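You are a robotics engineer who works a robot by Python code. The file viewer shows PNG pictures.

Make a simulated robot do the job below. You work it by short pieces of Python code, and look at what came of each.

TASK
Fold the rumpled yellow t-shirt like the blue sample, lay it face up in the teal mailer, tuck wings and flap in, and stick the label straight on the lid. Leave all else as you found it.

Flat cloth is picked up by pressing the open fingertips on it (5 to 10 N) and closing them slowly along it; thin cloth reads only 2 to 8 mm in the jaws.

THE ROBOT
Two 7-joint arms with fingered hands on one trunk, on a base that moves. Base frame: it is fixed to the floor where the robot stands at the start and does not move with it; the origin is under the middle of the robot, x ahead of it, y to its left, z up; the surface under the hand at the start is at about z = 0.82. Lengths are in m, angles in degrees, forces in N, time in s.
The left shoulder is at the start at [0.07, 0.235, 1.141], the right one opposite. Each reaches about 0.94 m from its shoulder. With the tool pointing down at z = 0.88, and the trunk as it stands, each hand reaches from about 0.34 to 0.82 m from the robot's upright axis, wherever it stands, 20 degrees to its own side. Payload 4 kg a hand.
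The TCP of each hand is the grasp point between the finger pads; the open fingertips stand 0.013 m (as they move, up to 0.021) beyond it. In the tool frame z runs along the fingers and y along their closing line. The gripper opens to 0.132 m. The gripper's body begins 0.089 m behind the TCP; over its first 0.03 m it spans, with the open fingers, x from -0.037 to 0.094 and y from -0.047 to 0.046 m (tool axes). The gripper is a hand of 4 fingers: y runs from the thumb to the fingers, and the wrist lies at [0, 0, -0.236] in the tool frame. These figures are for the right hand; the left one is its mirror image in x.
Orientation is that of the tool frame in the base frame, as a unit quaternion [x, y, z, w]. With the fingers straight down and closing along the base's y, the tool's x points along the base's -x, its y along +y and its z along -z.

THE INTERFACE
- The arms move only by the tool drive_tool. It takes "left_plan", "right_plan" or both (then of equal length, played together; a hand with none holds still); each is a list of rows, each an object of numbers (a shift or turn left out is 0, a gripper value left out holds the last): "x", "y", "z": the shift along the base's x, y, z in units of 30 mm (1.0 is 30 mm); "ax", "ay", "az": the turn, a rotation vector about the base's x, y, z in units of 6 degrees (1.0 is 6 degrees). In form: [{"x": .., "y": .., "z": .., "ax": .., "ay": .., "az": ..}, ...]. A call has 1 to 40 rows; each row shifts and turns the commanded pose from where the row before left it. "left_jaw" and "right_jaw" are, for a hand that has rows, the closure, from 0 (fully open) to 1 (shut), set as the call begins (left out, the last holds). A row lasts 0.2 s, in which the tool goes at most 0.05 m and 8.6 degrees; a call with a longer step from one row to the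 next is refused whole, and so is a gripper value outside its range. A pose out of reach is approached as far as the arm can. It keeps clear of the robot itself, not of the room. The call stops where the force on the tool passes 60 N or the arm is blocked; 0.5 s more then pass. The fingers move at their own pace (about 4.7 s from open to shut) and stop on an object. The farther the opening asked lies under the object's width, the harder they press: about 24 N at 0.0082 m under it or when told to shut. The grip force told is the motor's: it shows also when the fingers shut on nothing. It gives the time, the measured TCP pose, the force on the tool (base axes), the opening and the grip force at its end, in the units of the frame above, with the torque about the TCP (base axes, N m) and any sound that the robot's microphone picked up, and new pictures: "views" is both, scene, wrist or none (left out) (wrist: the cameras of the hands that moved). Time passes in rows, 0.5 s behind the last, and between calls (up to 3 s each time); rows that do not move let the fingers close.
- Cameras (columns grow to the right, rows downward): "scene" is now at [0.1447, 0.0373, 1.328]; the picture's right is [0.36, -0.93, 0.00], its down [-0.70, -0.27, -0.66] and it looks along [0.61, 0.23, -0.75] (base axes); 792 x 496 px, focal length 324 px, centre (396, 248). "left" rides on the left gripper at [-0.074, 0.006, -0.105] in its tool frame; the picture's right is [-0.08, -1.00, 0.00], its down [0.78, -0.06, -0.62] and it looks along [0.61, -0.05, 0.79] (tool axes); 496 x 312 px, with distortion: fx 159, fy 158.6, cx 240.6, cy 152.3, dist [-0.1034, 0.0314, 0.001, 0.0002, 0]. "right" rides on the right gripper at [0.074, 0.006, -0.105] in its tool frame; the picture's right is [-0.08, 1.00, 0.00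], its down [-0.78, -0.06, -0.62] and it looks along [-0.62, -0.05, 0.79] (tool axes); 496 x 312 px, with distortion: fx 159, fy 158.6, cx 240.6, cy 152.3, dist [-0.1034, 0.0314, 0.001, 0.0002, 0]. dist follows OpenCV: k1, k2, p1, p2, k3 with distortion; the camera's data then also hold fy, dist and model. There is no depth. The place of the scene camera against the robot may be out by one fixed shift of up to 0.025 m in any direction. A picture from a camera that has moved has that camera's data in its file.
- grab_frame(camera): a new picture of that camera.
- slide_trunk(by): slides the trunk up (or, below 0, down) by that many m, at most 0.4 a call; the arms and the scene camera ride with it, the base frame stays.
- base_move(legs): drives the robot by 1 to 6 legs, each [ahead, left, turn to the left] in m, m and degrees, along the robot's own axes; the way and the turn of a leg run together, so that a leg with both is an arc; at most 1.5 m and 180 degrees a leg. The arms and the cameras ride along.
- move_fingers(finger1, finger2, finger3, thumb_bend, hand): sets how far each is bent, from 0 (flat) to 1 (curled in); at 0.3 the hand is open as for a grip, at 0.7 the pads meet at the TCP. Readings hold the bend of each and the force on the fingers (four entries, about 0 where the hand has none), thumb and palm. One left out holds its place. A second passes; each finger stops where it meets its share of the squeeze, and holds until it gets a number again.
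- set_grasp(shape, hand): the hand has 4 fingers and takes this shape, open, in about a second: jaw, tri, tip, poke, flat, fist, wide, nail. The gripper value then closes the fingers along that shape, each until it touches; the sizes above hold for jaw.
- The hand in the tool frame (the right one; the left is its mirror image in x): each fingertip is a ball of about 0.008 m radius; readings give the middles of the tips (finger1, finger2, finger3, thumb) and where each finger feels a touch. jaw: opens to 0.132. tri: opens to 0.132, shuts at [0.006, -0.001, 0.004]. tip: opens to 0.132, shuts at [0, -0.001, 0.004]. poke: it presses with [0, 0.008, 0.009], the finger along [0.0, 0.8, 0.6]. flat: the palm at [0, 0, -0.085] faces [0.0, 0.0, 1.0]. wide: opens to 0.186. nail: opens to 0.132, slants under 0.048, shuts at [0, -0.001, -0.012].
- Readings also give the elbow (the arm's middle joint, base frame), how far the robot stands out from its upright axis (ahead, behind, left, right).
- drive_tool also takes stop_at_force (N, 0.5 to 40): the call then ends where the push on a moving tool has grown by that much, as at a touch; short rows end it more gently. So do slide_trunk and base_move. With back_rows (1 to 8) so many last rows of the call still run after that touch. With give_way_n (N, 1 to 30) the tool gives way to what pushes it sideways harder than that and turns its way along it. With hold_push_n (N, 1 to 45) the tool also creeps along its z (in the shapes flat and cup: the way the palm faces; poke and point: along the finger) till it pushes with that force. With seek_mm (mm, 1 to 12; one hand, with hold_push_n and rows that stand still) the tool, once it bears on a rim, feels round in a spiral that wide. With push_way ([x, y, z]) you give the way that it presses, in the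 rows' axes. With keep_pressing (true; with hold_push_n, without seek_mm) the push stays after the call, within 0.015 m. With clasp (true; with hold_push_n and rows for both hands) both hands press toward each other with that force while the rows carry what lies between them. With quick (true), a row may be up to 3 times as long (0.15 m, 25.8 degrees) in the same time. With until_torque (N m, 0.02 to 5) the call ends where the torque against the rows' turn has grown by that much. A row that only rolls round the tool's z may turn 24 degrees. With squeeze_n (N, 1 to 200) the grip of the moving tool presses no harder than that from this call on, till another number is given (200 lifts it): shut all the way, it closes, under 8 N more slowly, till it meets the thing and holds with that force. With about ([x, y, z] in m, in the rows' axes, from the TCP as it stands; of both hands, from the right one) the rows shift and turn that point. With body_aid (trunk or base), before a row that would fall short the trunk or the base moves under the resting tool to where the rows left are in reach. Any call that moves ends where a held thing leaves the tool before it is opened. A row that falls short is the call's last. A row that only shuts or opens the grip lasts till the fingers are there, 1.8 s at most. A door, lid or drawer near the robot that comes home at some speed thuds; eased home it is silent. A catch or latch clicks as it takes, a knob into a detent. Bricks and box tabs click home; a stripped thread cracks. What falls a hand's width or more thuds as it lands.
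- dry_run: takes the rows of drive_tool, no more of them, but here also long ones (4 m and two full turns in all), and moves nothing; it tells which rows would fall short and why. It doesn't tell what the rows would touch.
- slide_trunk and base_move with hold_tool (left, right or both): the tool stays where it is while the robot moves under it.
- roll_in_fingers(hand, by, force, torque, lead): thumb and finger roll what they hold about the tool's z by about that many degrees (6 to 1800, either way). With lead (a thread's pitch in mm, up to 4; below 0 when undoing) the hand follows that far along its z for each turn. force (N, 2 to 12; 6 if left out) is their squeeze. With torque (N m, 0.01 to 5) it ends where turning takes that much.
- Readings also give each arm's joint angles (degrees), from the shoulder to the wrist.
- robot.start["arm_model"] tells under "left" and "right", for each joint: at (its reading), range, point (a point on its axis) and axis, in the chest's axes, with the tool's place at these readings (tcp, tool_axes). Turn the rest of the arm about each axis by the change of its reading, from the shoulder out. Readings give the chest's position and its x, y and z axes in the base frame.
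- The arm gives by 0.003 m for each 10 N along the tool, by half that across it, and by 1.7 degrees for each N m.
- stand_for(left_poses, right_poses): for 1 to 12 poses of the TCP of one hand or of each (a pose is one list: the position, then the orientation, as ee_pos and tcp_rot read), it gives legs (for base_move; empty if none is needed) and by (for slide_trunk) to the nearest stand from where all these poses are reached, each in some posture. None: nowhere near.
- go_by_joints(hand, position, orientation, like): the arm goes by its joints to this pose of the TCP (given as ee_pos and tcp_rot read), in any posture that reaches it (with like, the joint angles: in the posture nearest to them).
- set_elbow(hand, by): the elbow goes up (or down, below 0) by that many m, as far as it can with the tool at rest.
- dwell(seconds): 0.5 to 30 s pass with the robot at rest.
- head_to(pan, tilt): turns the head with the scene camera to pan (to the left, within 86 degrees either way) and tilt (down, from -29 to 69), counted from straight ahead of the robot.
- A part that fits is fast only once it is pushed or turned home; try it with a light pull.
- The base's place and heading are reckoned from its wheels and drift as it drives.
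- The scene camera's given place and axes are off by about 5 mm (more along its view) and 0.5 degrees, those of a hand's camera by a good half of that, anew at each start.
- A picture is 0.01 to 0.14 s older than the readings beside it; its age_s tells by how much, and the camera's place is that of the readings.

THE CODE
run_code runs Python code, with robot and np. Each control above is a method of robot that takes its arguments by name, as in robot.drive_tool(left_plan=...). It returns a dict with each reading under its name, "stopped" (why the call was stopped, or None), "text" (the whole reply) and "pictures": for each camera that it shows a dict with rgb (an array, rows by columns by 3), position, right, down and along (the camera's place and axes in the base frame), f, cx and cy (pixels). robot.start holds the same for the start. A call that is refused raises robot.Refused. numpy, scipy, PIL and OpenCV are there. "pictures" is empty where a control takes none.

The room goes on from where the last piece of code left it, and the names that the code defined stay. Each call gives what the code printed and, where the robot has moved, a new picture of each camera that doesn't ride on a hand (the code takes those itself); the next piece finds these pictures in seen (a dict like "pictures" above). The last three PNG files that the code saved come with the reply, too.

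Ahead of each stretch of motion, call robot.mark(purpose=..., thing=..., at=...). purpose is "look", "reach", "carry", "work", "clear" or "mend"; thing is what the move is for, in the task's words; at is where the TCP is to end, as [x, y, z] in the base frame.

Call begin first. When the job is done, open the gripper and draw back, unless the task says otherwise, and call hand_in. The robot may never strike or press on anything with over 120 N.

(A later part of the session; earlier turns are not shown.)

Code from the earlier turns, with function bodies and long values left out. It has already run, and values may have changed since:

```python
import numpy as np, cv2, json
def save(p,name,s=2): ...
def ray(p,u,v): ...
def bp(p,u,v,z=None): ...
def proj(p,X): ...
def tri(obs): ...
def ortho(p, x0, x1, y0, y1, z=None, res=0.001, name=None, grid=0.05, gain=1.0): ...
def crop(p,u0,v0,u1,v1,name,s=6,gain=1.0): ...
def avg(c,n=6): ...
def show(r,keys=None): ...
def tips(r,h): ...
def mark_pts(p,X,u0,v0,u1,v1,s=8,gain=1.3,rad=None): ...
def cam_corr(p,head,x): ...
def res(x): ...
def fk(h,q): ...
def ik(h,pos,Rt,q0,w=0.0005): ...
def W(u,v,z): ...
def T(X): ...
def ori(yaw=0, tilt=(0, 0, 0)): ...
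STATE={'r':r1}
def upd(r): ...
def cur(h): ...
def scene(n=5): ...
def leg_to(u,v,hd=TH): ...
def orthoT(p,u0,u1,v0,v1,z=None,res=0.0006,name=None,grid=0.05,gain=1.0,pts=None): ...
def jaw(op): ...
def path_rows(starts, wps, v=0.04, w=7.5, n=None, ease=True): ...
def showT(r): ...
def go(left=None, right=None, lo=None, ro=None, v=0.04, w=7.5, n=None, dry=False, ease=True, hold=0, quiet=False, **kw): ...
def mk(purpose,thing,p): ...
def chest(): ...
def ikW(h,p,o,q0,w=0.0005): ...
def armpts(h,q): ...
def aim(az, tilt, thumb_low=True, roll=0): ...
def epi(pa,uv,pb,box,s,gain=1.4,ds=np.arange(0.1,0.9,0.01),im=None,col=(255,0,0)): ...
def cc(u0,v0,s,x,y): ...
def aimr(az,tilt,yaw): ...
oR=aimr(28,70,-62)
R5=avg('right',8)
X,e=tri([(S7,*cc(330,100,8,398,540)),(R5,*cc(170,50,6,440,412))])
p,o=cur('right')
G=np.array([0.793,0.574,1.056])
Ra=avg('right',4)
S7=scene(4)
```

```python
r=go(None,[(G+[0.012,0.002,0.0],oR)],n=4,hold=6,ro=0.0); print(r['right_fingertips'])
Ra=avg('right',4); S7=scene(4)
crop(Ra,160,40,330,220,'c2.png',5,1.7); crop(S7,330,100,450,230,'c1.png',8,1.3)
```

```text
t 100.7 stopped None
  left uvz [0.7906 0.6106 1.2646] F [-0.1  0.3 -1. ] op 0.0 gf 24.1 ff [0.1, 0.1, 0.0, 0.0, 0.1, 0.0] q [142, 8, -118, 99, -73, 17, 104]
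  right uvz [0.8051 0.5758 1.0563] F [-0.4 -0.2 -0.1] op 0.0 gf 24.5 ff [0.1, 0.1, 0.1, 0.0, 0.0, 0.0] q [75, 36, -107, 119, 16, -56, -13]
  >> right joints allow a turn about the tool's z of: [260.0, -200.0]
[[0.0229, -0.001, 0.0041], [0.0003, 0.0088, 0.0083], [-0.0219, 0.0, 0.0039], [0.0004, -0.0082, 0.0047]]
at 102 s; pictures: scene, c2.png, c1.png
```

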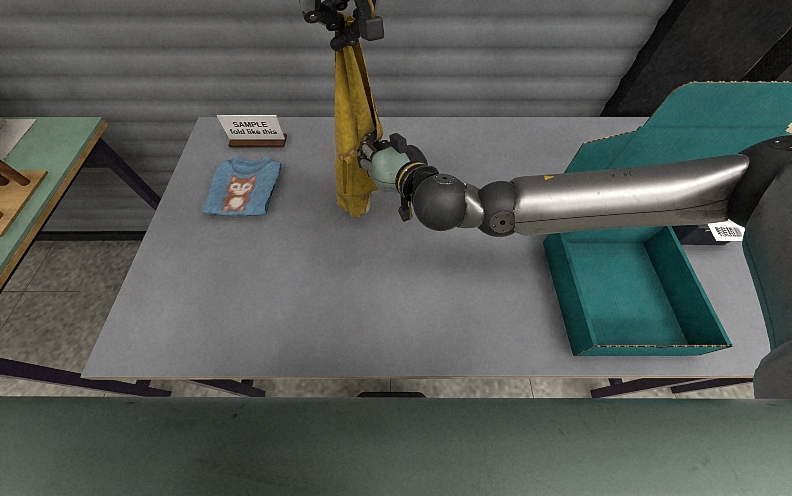

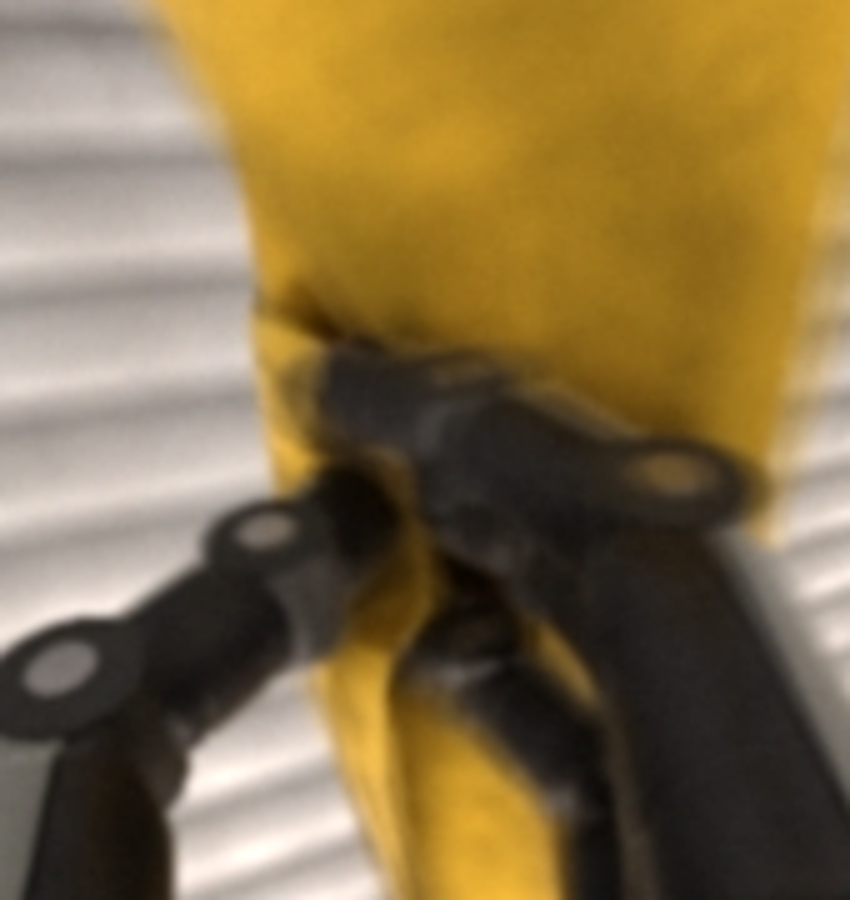

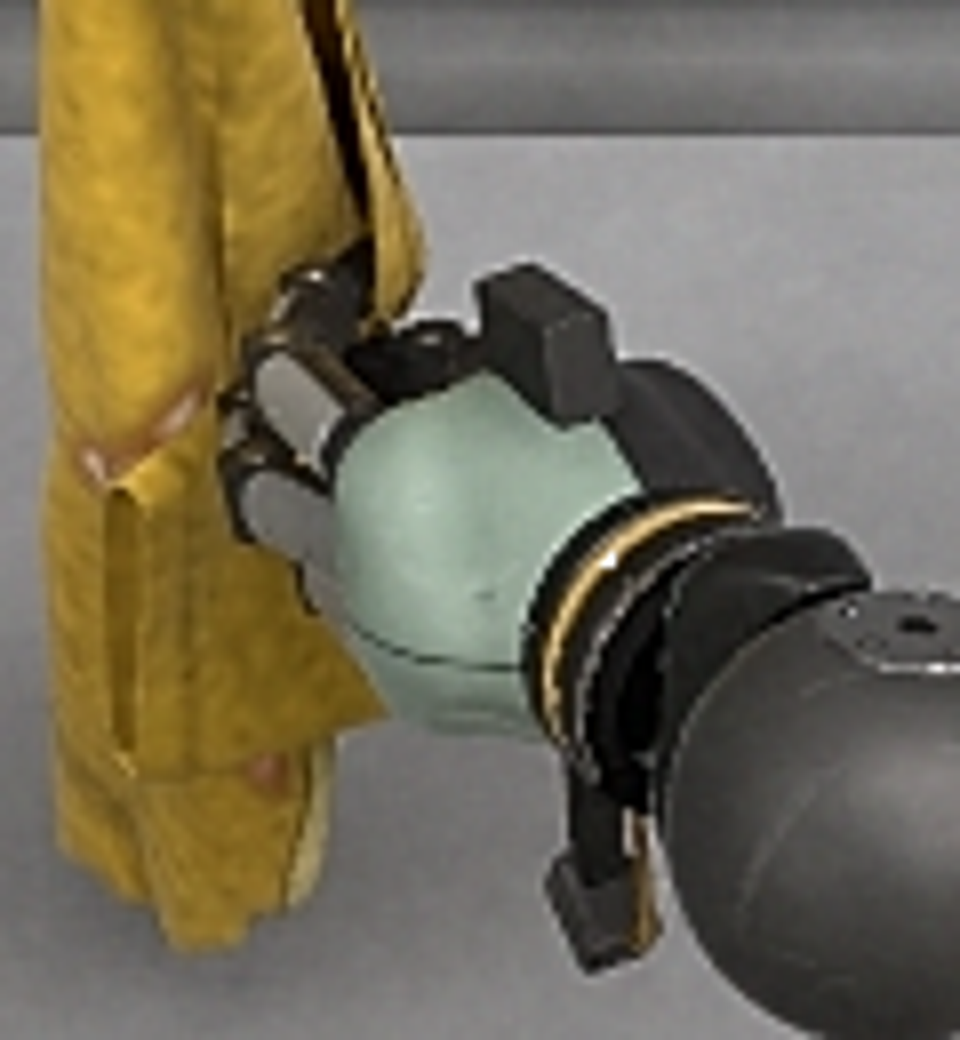

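```python
qL=[125,5,-120,110,-60,10,90]; qR=[100,10,-120,80,-60,20,-100]
def chk(h,p,o,q0):
    q,e,a=ikW(h,p,o,q0); print(h,p,q.round(),round(e,3),round(a,1),'elbow',armpts(h,q)[3].round(2),'wrist',armpts(h,q)[5].round(2))
for v in (0.32,0.36,0.40):
    chk('left',(0.57,v,1.19),aimr(-70,35,90),qL); chk('left',(0.57,v,1.19),aimr(-70,15,90),qL)
for v in (0.68,0.72,0.76):
    chk('right',(0.78,v,0.85),aimr(45,10,90),qR); chk('right',(0.78,v,0.85),aimr(30,25,90),qR)
chk('right',(0.78,0.36,1.19),aimr(45,10,90),qR)
chk('left',(0.57,0.72,0.85),aimr(0,0,90),qL)
print('final fold')
chk('left',(0.61,0.37,0.84),aimr(0,0,90),qL); chk('right',(0.74,0.70,0.85),aimr(0,0,90),qR)
```

```text
left (0.57, 0.32, 1.19) [123.   2. -94. 115. -49.   2. 123.] 0.0 0.0 elbow [0.56 0.76 1.51] wrist [0.52 0.45 1.38]
left (0.57, 0.32, 1.19) [128. -10. -94.  96. -61.  26. 116.] 0.0 0.0 elbow [0.54 0.69 1.52] wrist [0.55 0.38 1.42]
left (0.57, 0.36, 1.19) [124.   9. -95. 122. -48.   1. 122.] 0.0 0.0 elbow [0.56 0.8  1.51] wrist [0.52 0.49 1.38]
left (0.57, 0.36, 1.19) [128.  -4. -94. 104. -60.  25. 118.] 0.0 0.0 elbow [0.54 0.73 1.53] wrist [0.55 0.42 1.42]
left (0.57, 0.4, 1.19) [125.  15. -97. 128. -46.   2. 122.] 0.0 0.0 elbow [0.55 0.84 1.51] wrist [0.52 0.53 1.38]
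left (0.57, 0.4, 1.19) [129.   3. -95. 111. -59.  24. 118.] 0.0 0.0 elbow [0.54 0.76 1.54] wrist [0.55 0.46 1.42]
right (0.78, 0.68, 0.85) [  87.  -16. -126.   54.  -50.   12. -101.] 0.0 0.0 elbow [0.6  0.43 1.29] wrist [0.75 0.65 1.08]
right (0.78, 0.68, 0.85) [  88.   -8. -124.   74.  -42.  -13.  -96.] 0.0 0.0 elbow [0.61 0.38 1.29] wrist [0.69 0.63 1.06]
right (0.78, 0.72, 0.85) [  57.  -20.  -48.   32.  -65.  -57. -160.] 0.0 0.2 elbow [0.55 0.45 1.16] wrist [0.75 0.69 1.08]
right (0.78, 0.72, 0.85) [  87.  -15. -124.   66.  -43.  -11.  -95.] 0.0 0.0 elbow [0.6  0.42 1.28] wrist [0.69 0.67 1.06]
right (0.78, 0.76, 0.85) [  56.  -20.  -54.   36.  -61.  -52. -157.] 0.011 4.6 elbow [0.55 0.45 1.16] wrist [0.73 0.71 1.08]
right (0.78, 0.76, 0.85) [  82.  -20. -120.   55.  -47.  -11. -101.] 0.0 0.0 elbow [0.58 0.45 1.26] wrist [0.69 0.71 1.06]
right (0.78, 0.36, 1.19) [ 129.   34. -117.   96.  -73.   29. -119.] 0.0 0.0 elbow [0.52 0.13 1.5 ] wrist [0.75 0.33 1.42]
left (0.57, 0.72, 0.85) [ 102.   27. -141.  123.  -45.  -13.   85.] 0.0 0.0 elbow [0.59 0.92 1.36] wrist [0.57 0.72 1.09]
final fold
left (0.61, 0.37, 0.84) [  80.  -20. -111.   68.  -70.   -3.   89.] 0.0 0.0 elbow [0.58 0.63 1.25] wrist [0.61 0.37 1.08]
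right (0.74, 0.7, 0.85) [  69.  -20.  -82.   34.  -79.  -23. -130.] 0.006 2.6 elbow [0.57 0.46 1.21] wrist [0.73 0.69 1.09]
at 102 s; pictures: none, as the robot has not moved
```

```python
Lw=[((0.755,0.60,1.255),aimr(10,32,100)),((0.70,0.575,1.25),aimr(-10,30,92)),((0.63,0.49,1.235),aimr(-35,28,90)),((0.575,0.36,1.22),aimr(-50,28,90))]
Rw=[((0.80,0.50,1.09),aimr(72,55,-18)),((0.785,0.43,1.14),aimr(108,36,22)),((0.785,0.37,1.19),aimr(120,22,55)),((0.783,0.36,1.22),aimr(120,12,90))]
for a,b in zip(Lw,Rw): print(np.linalg.norm(np.array(a[0])-b[0]))
d=go(Lw,Rw,dry=True,v=0.025,w=7)
if 'short' not in d['text']:
    mk('work','hem of the yellow t-shirt',Rw[-1][0])
    go(Lw,Rw,v=0.025,w=7,hold=3)
    R4=avg('right',4); L4=avg('left',4); S6=scene(4)
    save(R4,'right.png',2); save(L4,'left.png',2); crop(S6,340,20,600,290,'c1.png',4,1.3)
```

```text
0.19811612756158933
0.20087309426600672
0.2011218536111877
0.20800000000000007
27 rows: every row is in reach
left fingertips at the last pose, as now bent (base frame): [[0.509, 0.428, 1.21], [0.535, 0.404, 1.216], [0.552, 0.436, 1.224], [0.531, 0.418, 1.221]]
right fingertips at the last pose, as now bent (base frame): [[0.76, 0.459, 1.22], [0.738, 0.434, 1.21], [0.714, 0.453, 1.224], [0.737, 0.449, 1.218]]
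t 109.8 stopped None
  left uvz [0.5745 0.3597 1.2197] F [ 1.2  0.1 -0.1] op 0.0 gf 24.6 ff [0.1, 0.0, 0.1, 0.1, 0.0, 0.0] q [138, -1, -95, 115, -53, 13, 127]
  right uvz [0.7827 0.3601 1.2196] F [-0.3 -0.2 -0.6] op 0.0 gf 23.9 ff [0.0, 0.0, 0.1, 0.1, 0.1, 0.0] q [135, 22, -135, 80, -69, 56, -128]
  >> left joints allow a turn about the tool's z of: [310.0, -50.0]
  >> right joints allow a turn about the tool's z of: [300.0, -50.0]
at 111 s; pictures: scene, right.png, left.png, c1.png
```

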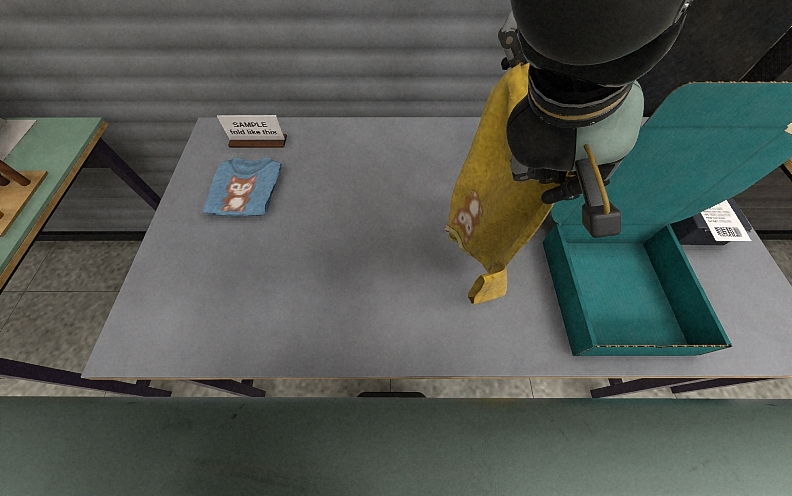

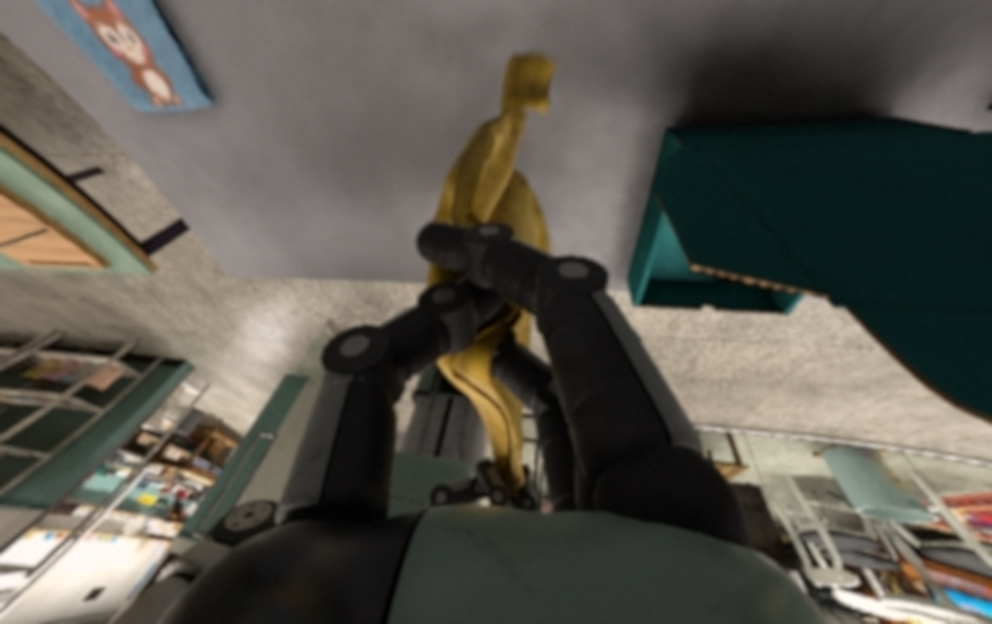

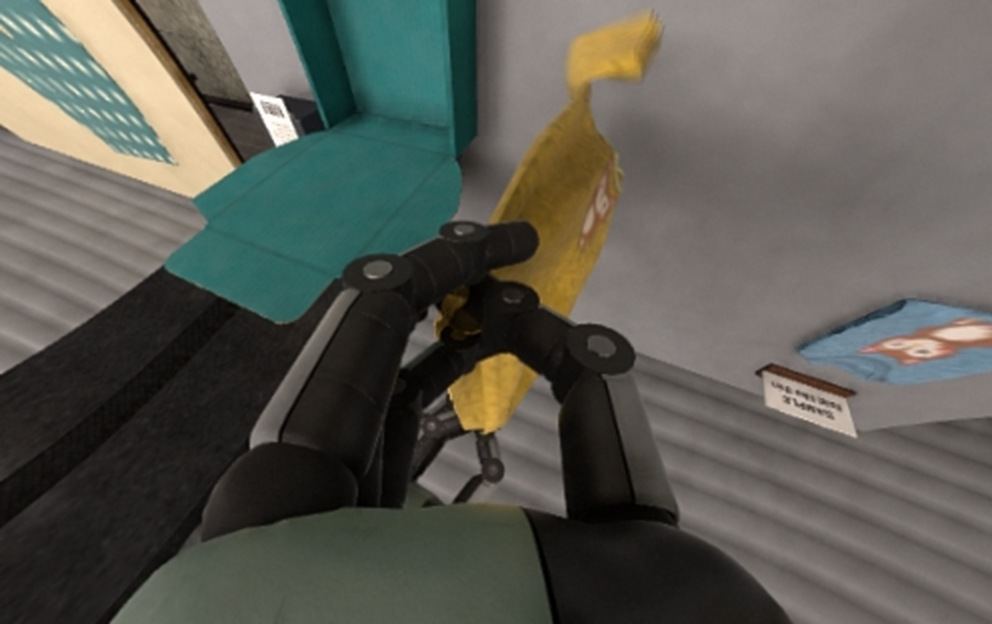

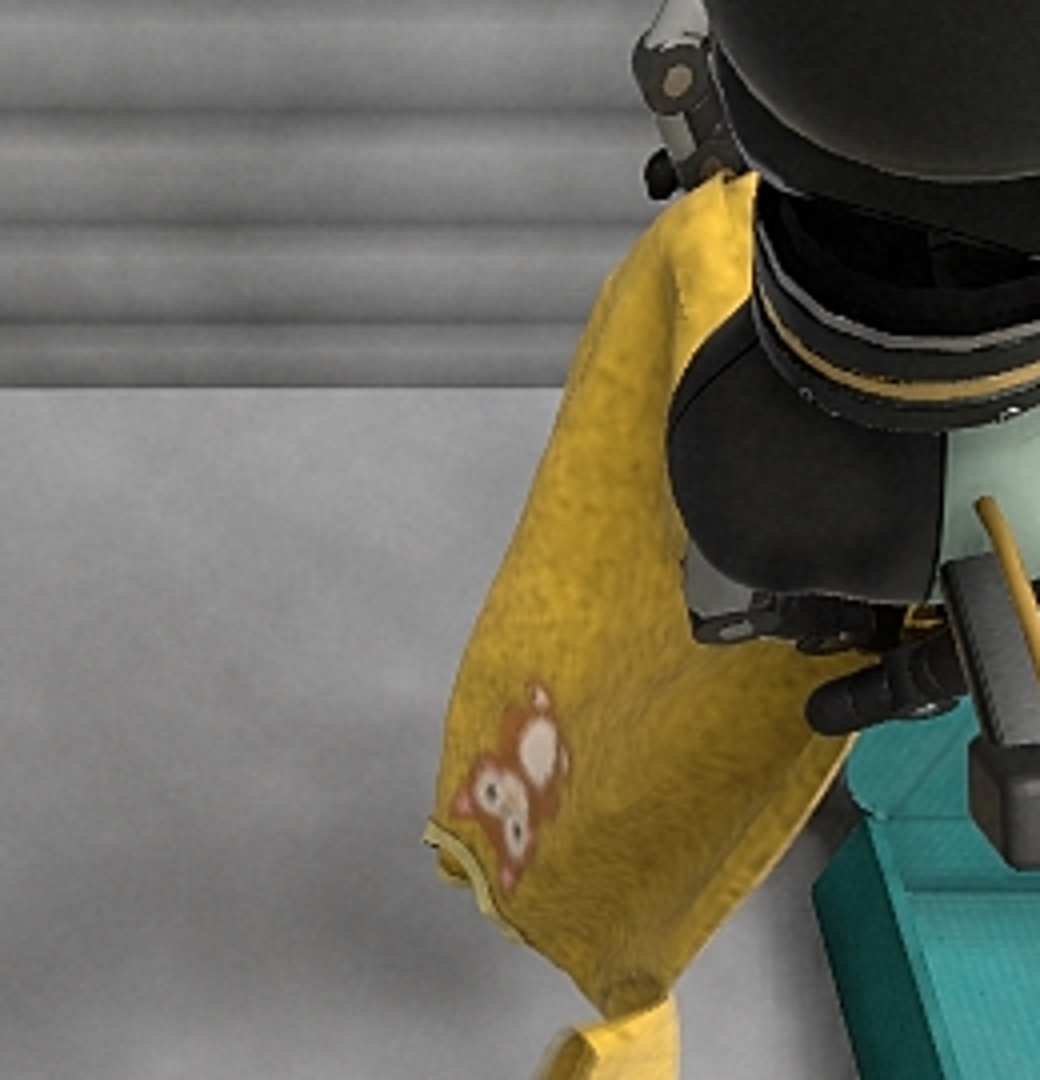

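```python
R4=avg('right',8); L4=avg('left',8); S6=scene(8)
crop(S6,425,170,545,315,'c1.png',8,1.3); crop(L4,230,0,350,140,'c2.png',8,1.4); crop(R4,195,10,295,140,'c3.png',8,1.6)
```

```text
at 111 s; pictures: c1.png, c2.png, c3.png
```

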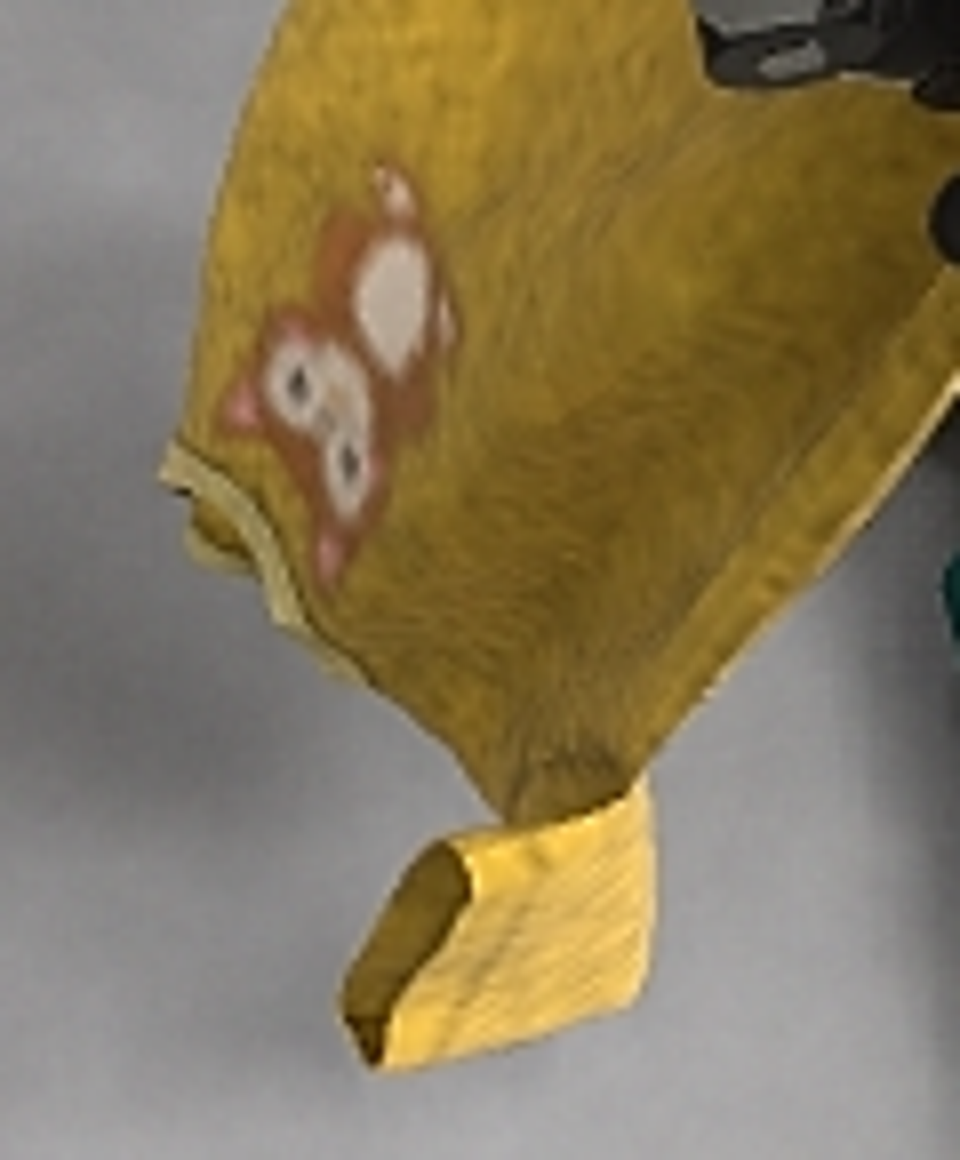

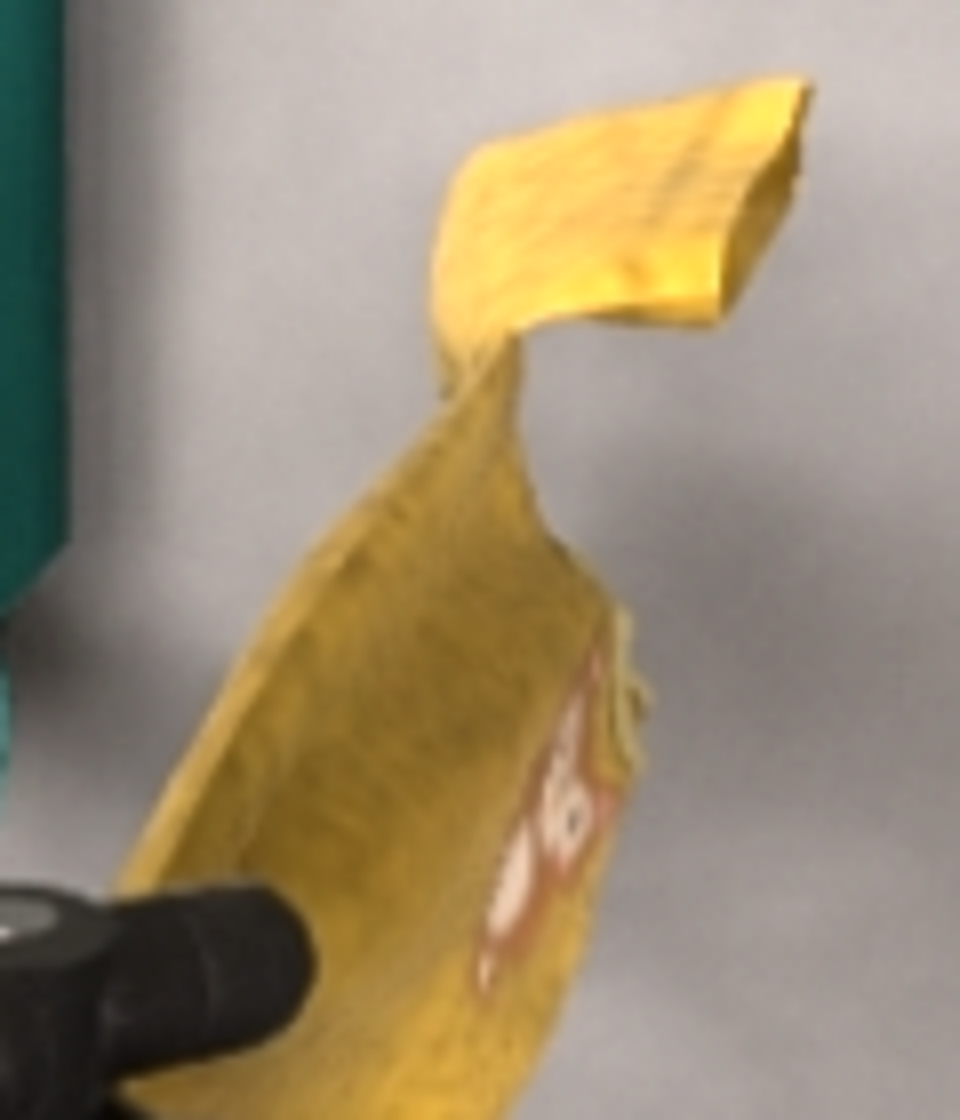

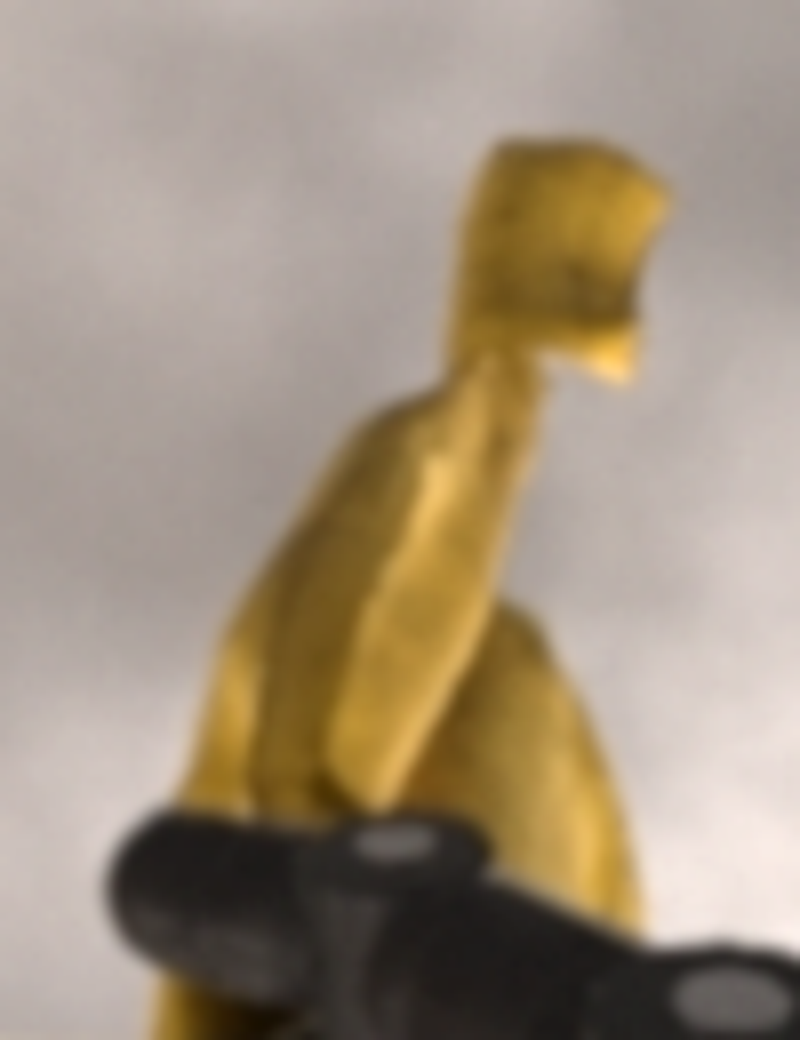

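```python
for n,a,b in [('collar far',(175,460),(632,770)),('sleeve tip',(378,1068),(810,82)),('sleeve low',(465,845),(718,322)),('shoulder',(640,1000),(480,148)),('armpit',(640,780),(465,385)),('belly',(392,298),(508,885))]:
    X,e=tri([(S6,*cc(425,170,8,*a)),(L4,*cc(230,0,8,*b))]); print(n,T(X),np.round(e,4))
```

```text
collar far [0.7089 0.4239 0.9185] [0.0027 0.0027]
sleeve tip [0.5261 0.4002 0.9673] [0.0016 0.0016]
sleeve low [0.5443 0.397  1.0413] [0.0018 0.0018]
shoulder [0.5433 0.3419 0.9664] [0.0024 0.0024]
armpit [0.5644 0.3576 1.0315] [0.0024 0.0024]
belly [0.6731 0.396  1.0374] [0.0027 0.0027]
at 111 s; pictures: none, as the robot has not moved
```

```python
vz=[(0.325,1.165),(0.33,1.125),(0.42,1.10),(0.52,1.04),(0.62,0.95),(0.69,0.878),(0.74,0.850)]
Lo=[aimr(-60,28,90)]*3+[aimr(-65,28,90),aimr(-75,30,90),aimr(-85,32,90),aimr(-90,35,90)]
Ro=[aimr(120,10,90),aimr(120,8,90),aimr(90,5,90),aimr(30,8,90),aimr(20,15,90),aimr(20,22,90),aimr(22,26,90)]
Lw=[((0.572,v,z),o) for (v,z),o in zip(vz,Lo)]; Rw=[((0.782,v,z),o) for (v,z),o in zip(vz,Ro)]
d=go(Lw,Rw,dry=True,v=0.028)
if 'short' not in d['text']:
    mk('work','yellow t-shirt',Rw[-1][0])
    go(Lw,Rw,v=0.028,hold=1)
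    R4=avg('right',4); L4=avg('left',4); S6=scene(4)
    save(R4,'right.png',2); save(L4,'left.png',3); orthoT(S6,0.43,0.95,0.3,0.9,z=0.825,name='o.png',gain=1.2)
```

```text
25 rows: every row is in reach
left fingertips at the last pose, as now bent (base frame): [[0.462, 0.806, 0.845], [0.488, 0.781, 0.851], [0.508, 0.811, 0.845], [0.487, 0.796, 0.852]]
right fingertips at the last pose, as now bent (base frame): [[0.714, 0.835, 0.862], [0.701, 0.809, 0.84], [0.672, 0.832, 0.844], [0.695, 0.819, 0.851]]
t 117.5 stopped None
  left uvz [0.572  0.7395 0.8501] F [ 1.2 -0.5  0. ] op 0.0 gf 24.2 ff [0.1, 0.0, 0.1, 0.1, 0.0, 0.0] q [82, 67, -124, 118, -29, 5, 41]
  right uvz [0.7823 0.7393 0.8502] F [-0.4 -0.2 -0.2] op 0.0 gf 24.1 ff [0.0, 0.0, 0.0, 0.1, 0.0, 0.0] q [81, -17, -116, 60, -51, -18, -102]
  >> left joints allow a turn about the tool's z of: [210.0, -130.0]
  >> right joints allow a turn about the tool's z of: [250.0, -80.0]
at 118 s; pictures: scene, right.png, left.png, o.png
```

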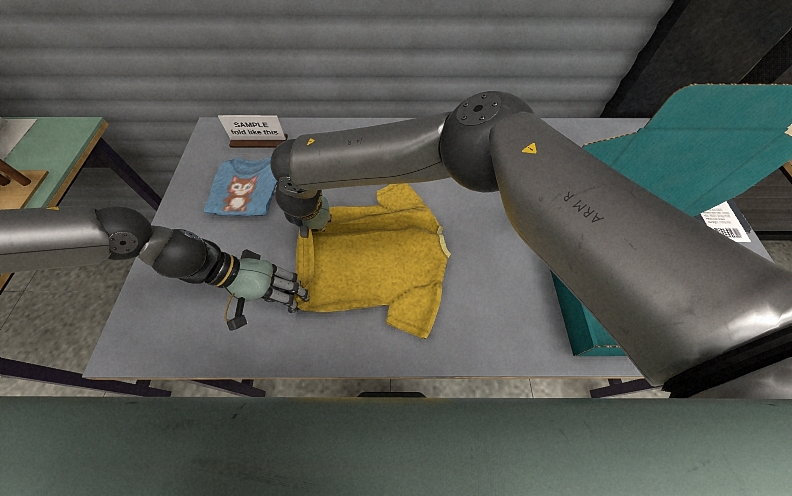

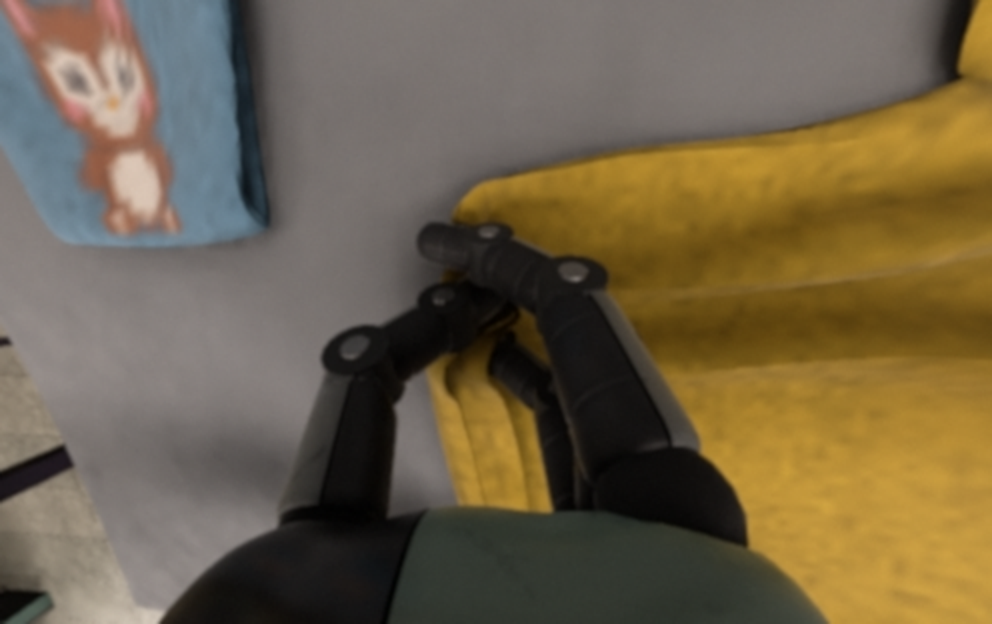

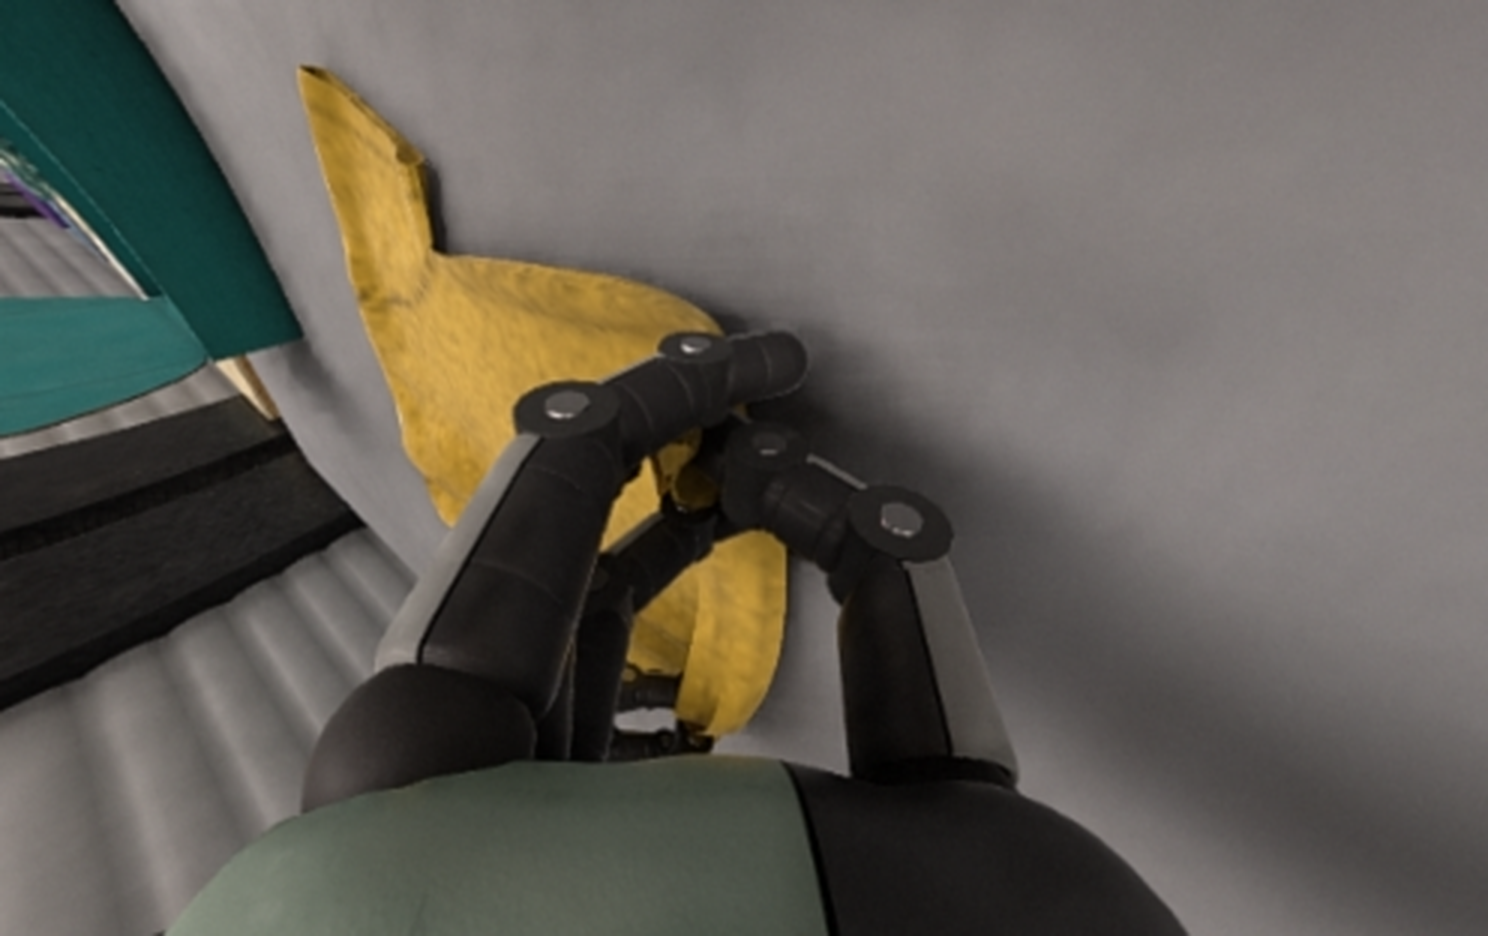

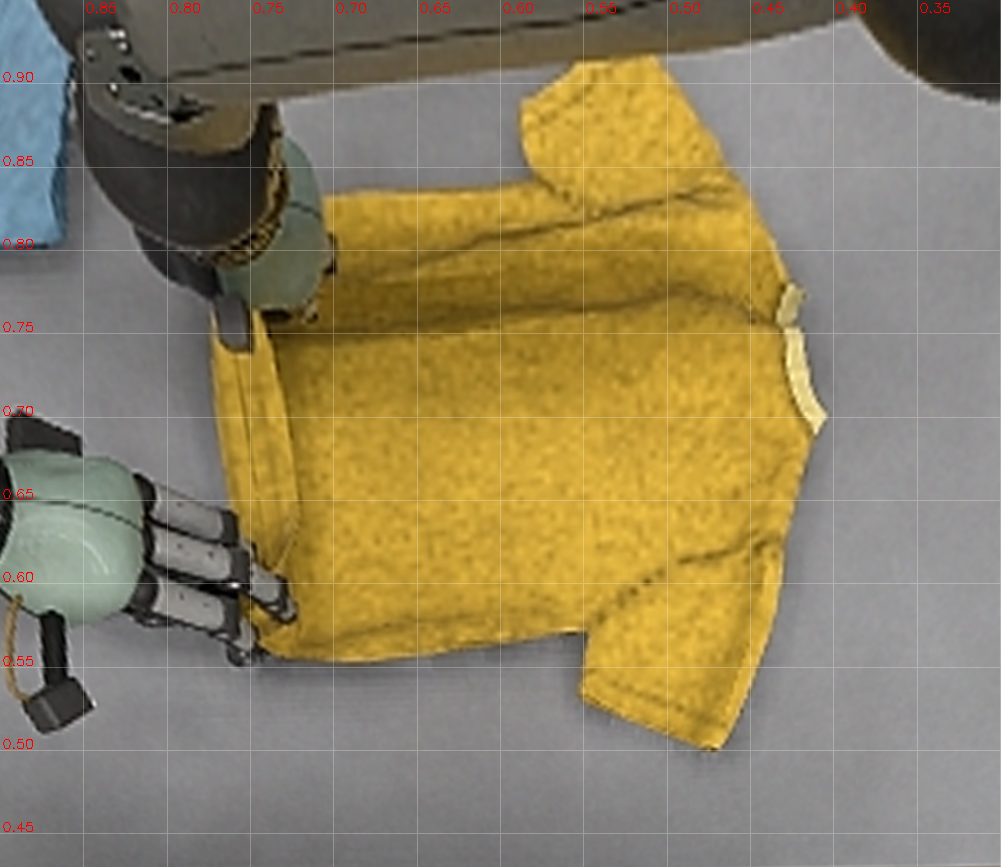

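```python
Lw=[((0.564,0.745,0.845),aimr(-90,38,90))]; Rw=[((0.802,0.735,0.845),aimr(22,26,90))]
d=go(Lw,Rw,dry=True,v=0.008)
if 'short' not in d['text']:
    mk('work','hem of the yellow t-shirt',Rw[-1][0])
    go(Lw,Rw,v=0.008,hold=2)
    R4=avg('right',4); L4=avg('left',4); S6=scene(4)
    save(R4,'right.png',2); save(L4,'left.png',2); orthoT(S6,0.43,0.95,0.3,0.9,z=0.825,name='o.png',gain=1.2)
```

```text
5 rows: every row is in reach
left fingertips at the last pose, as now bent (base frame): [[0.454, 0.81, 0.839], [0.48, 0.785, 0.847], [0.5, 0.815, 0.839], [0.478, 0.801, 0.848]]
right fingertips at the last pose, as now bent (base frame): [[0.734, 0.833, 0.857], [0.721, 0.807, 0.834], [0.692, 0.83, 0.839], [0.715, 0.817, 0.845]]
t 119.2 stopped None
  left uvz [0.5643 0.7455 0.8452] F [ 2.3 -0.9 -0.2] op 0.0 gf 24.6 ff [0.1, 0.0, 0.0, 0.0, 0.0, 0.0] q [80, 69, -124, 116, -27, 9, 38]
  right uvz [0.8019 0.7354 0.8455] F [-1.7 -0.2  2. ] op 0.0 gf 24.0 ff [0.0, 0.0, 0.0, 0.0, 0.0, 0.0] q [80, -17, -117, 55, -49, -15, -105]
  >> left joints allow a turn about the tool's z of: [210.0, -130.0]
  >> right joints allow a turn about the tool's z of: [240.0, -80.0]
at 119 s; pictures: scene, right.png, left.png, o.png
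```

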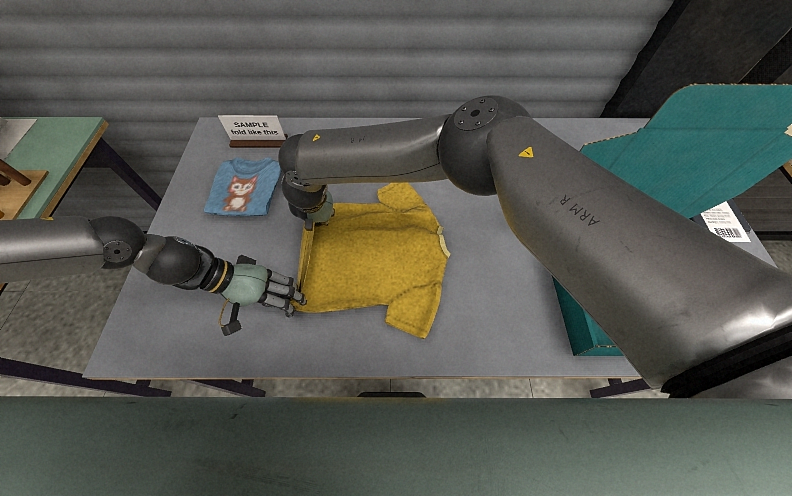

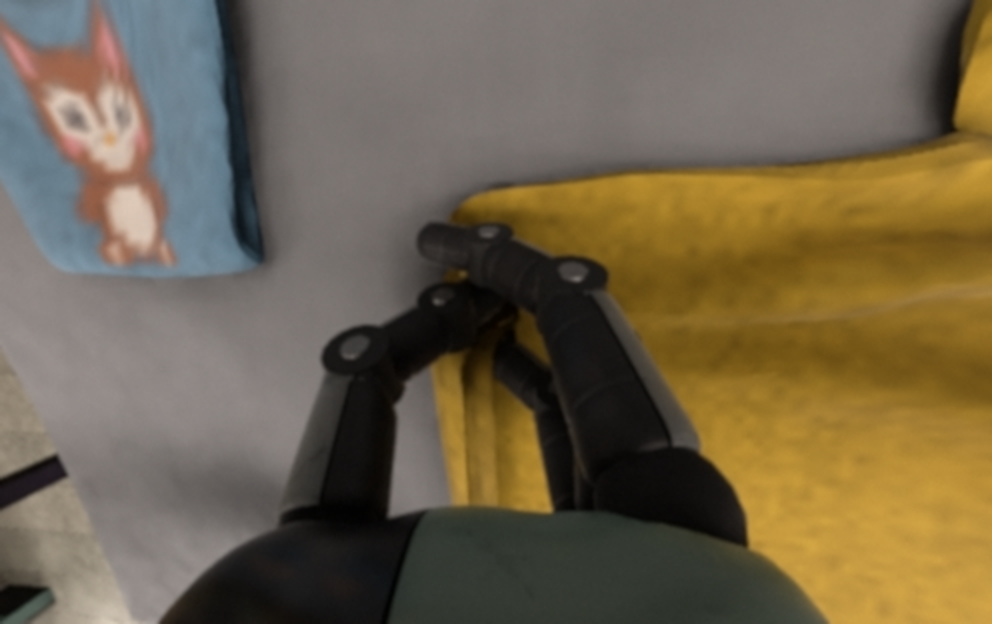

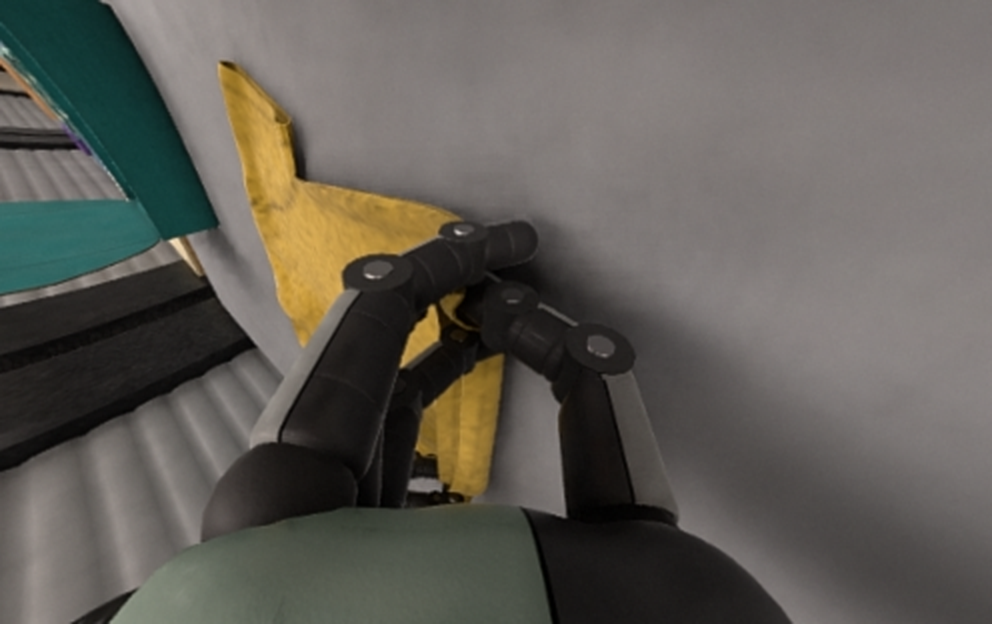

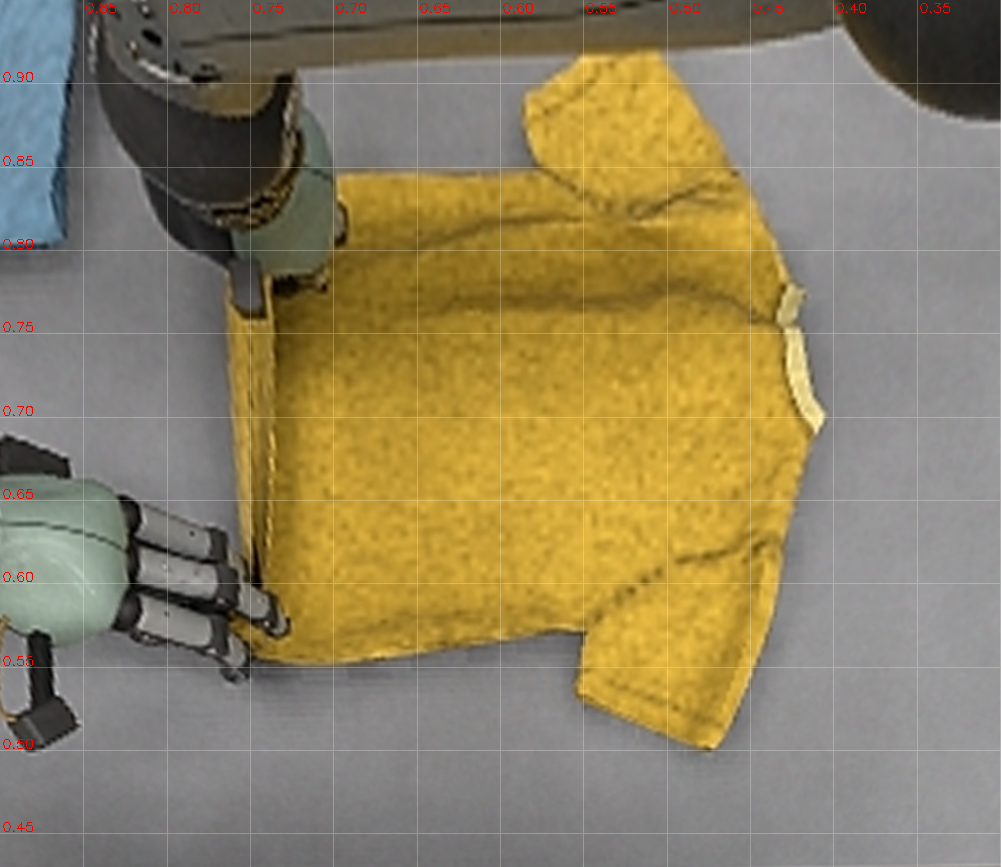

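```python
RS=R4
mk('clear','yellow t-shirt',(0.80,0.74,0.90))
go([((0.564,0.752,0.855),None)],[((0.802,0.74,0.855),None)],n=3,hold=3,lo=0.035,ro=0.035)
Lw=[((0.562,0.785,0.868),aimr(-90,36,90)),((0.555,0.80,0.91),aimr(-90,25,60)),((0.55,0.79,0.93),aimr(-90,10,25)),((0.55,0.78,0.93),ori(0))]
Rw=[((0.80,0.745,0.895),aimr(22,26,90)),((0.75,0.64,0.94),aimr(22,18,65)),((0.60,0.47,0.95),aimr(22,5,25)),((0.51,0.41,0.93),ori(0))]
d=go(Lw,Rw,dry=True,v=0.04)
if 'short' not in d['text']:
    mk('reach','near sleeve and hem corner of the yellow t-shirt',Rw[-1][0])
    go(Lw,Rw,v=0.04)
    R4=avg('right',6); L4=avg('left',6); S6=scene(8)
    save(R4,'right.png',2); save(L4,'left.png',2); orthoT(S6,0.43,1.05,0.3,1.1,z=0.825,name='o.png',gain=1.2)
```

```text
t 120.6 stopped None
  left uvz [0.5641 0.7511 0.8545] F [ 1.2 -0.6 -0.1] op 0.0343 gf 0.2 ff [0.0, 0.1, 0.0, 0.0, 0.0, 0.0] q [81, 70, -124, 117, -29, 9, 38]
  right uvz [0.8028 0.7398 0.8548] F [-0.3 -0.1 -0.2] op 0.0354 gf 0.0 ff [0.0, 0.0, 0.0, 0.0, 0.1, 0.1] q [81, -18, -117, 55, -50, -15, -105]
  >> left joints allow a turn about the tool's z of: [210.0, -130.0]
  >> right joints allow a turn about the tool's z of: [240.0, -80.0]
18 rows: every row is in reach
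left fingertips at the last pose, as now bent (base frame): [[0.432, 0.857, 0.924], [0.434, 0.834, 0.925], [0.437, 0.811, 0.925], [0.486, 0.84, 0.926]]
right fingertips at the last pose, as now bent (base frame): [[0.438, 0.439, 0.925], [0.435, 0.462, 0.925], [0.433, 0.484, 0.925], [0.488, 0.467, 0.926]]
t 124.9 stopped None
  left uvz [0.5507 0.7803 0.9299] F [ 0.5  0.3 -0.2] op 0.0343 gf 0.1 ff [0.1, 0.1, 0.0, 0.0, 0.1, 0.0] q [101, 51, -122, 135, -68, -11, -11]
  right uvz [0.5094 0.4098 0.9302] F [-0.  -0.3 -0.2] op 0.0354 gf 0.0 ff [0.1, 0.0, 0.1, 0.1, 0.0, 0.0] q [97, 31, -117, 139, -69, -14, 15]
  >> left joints allow a turn about the tool's z of: [160.0, -180.0]
  >> right joints allow a turn about the tool's z of: [150.0, -190.0]
at 125 s; pictures: scene, right.png, left.png, o.png
```

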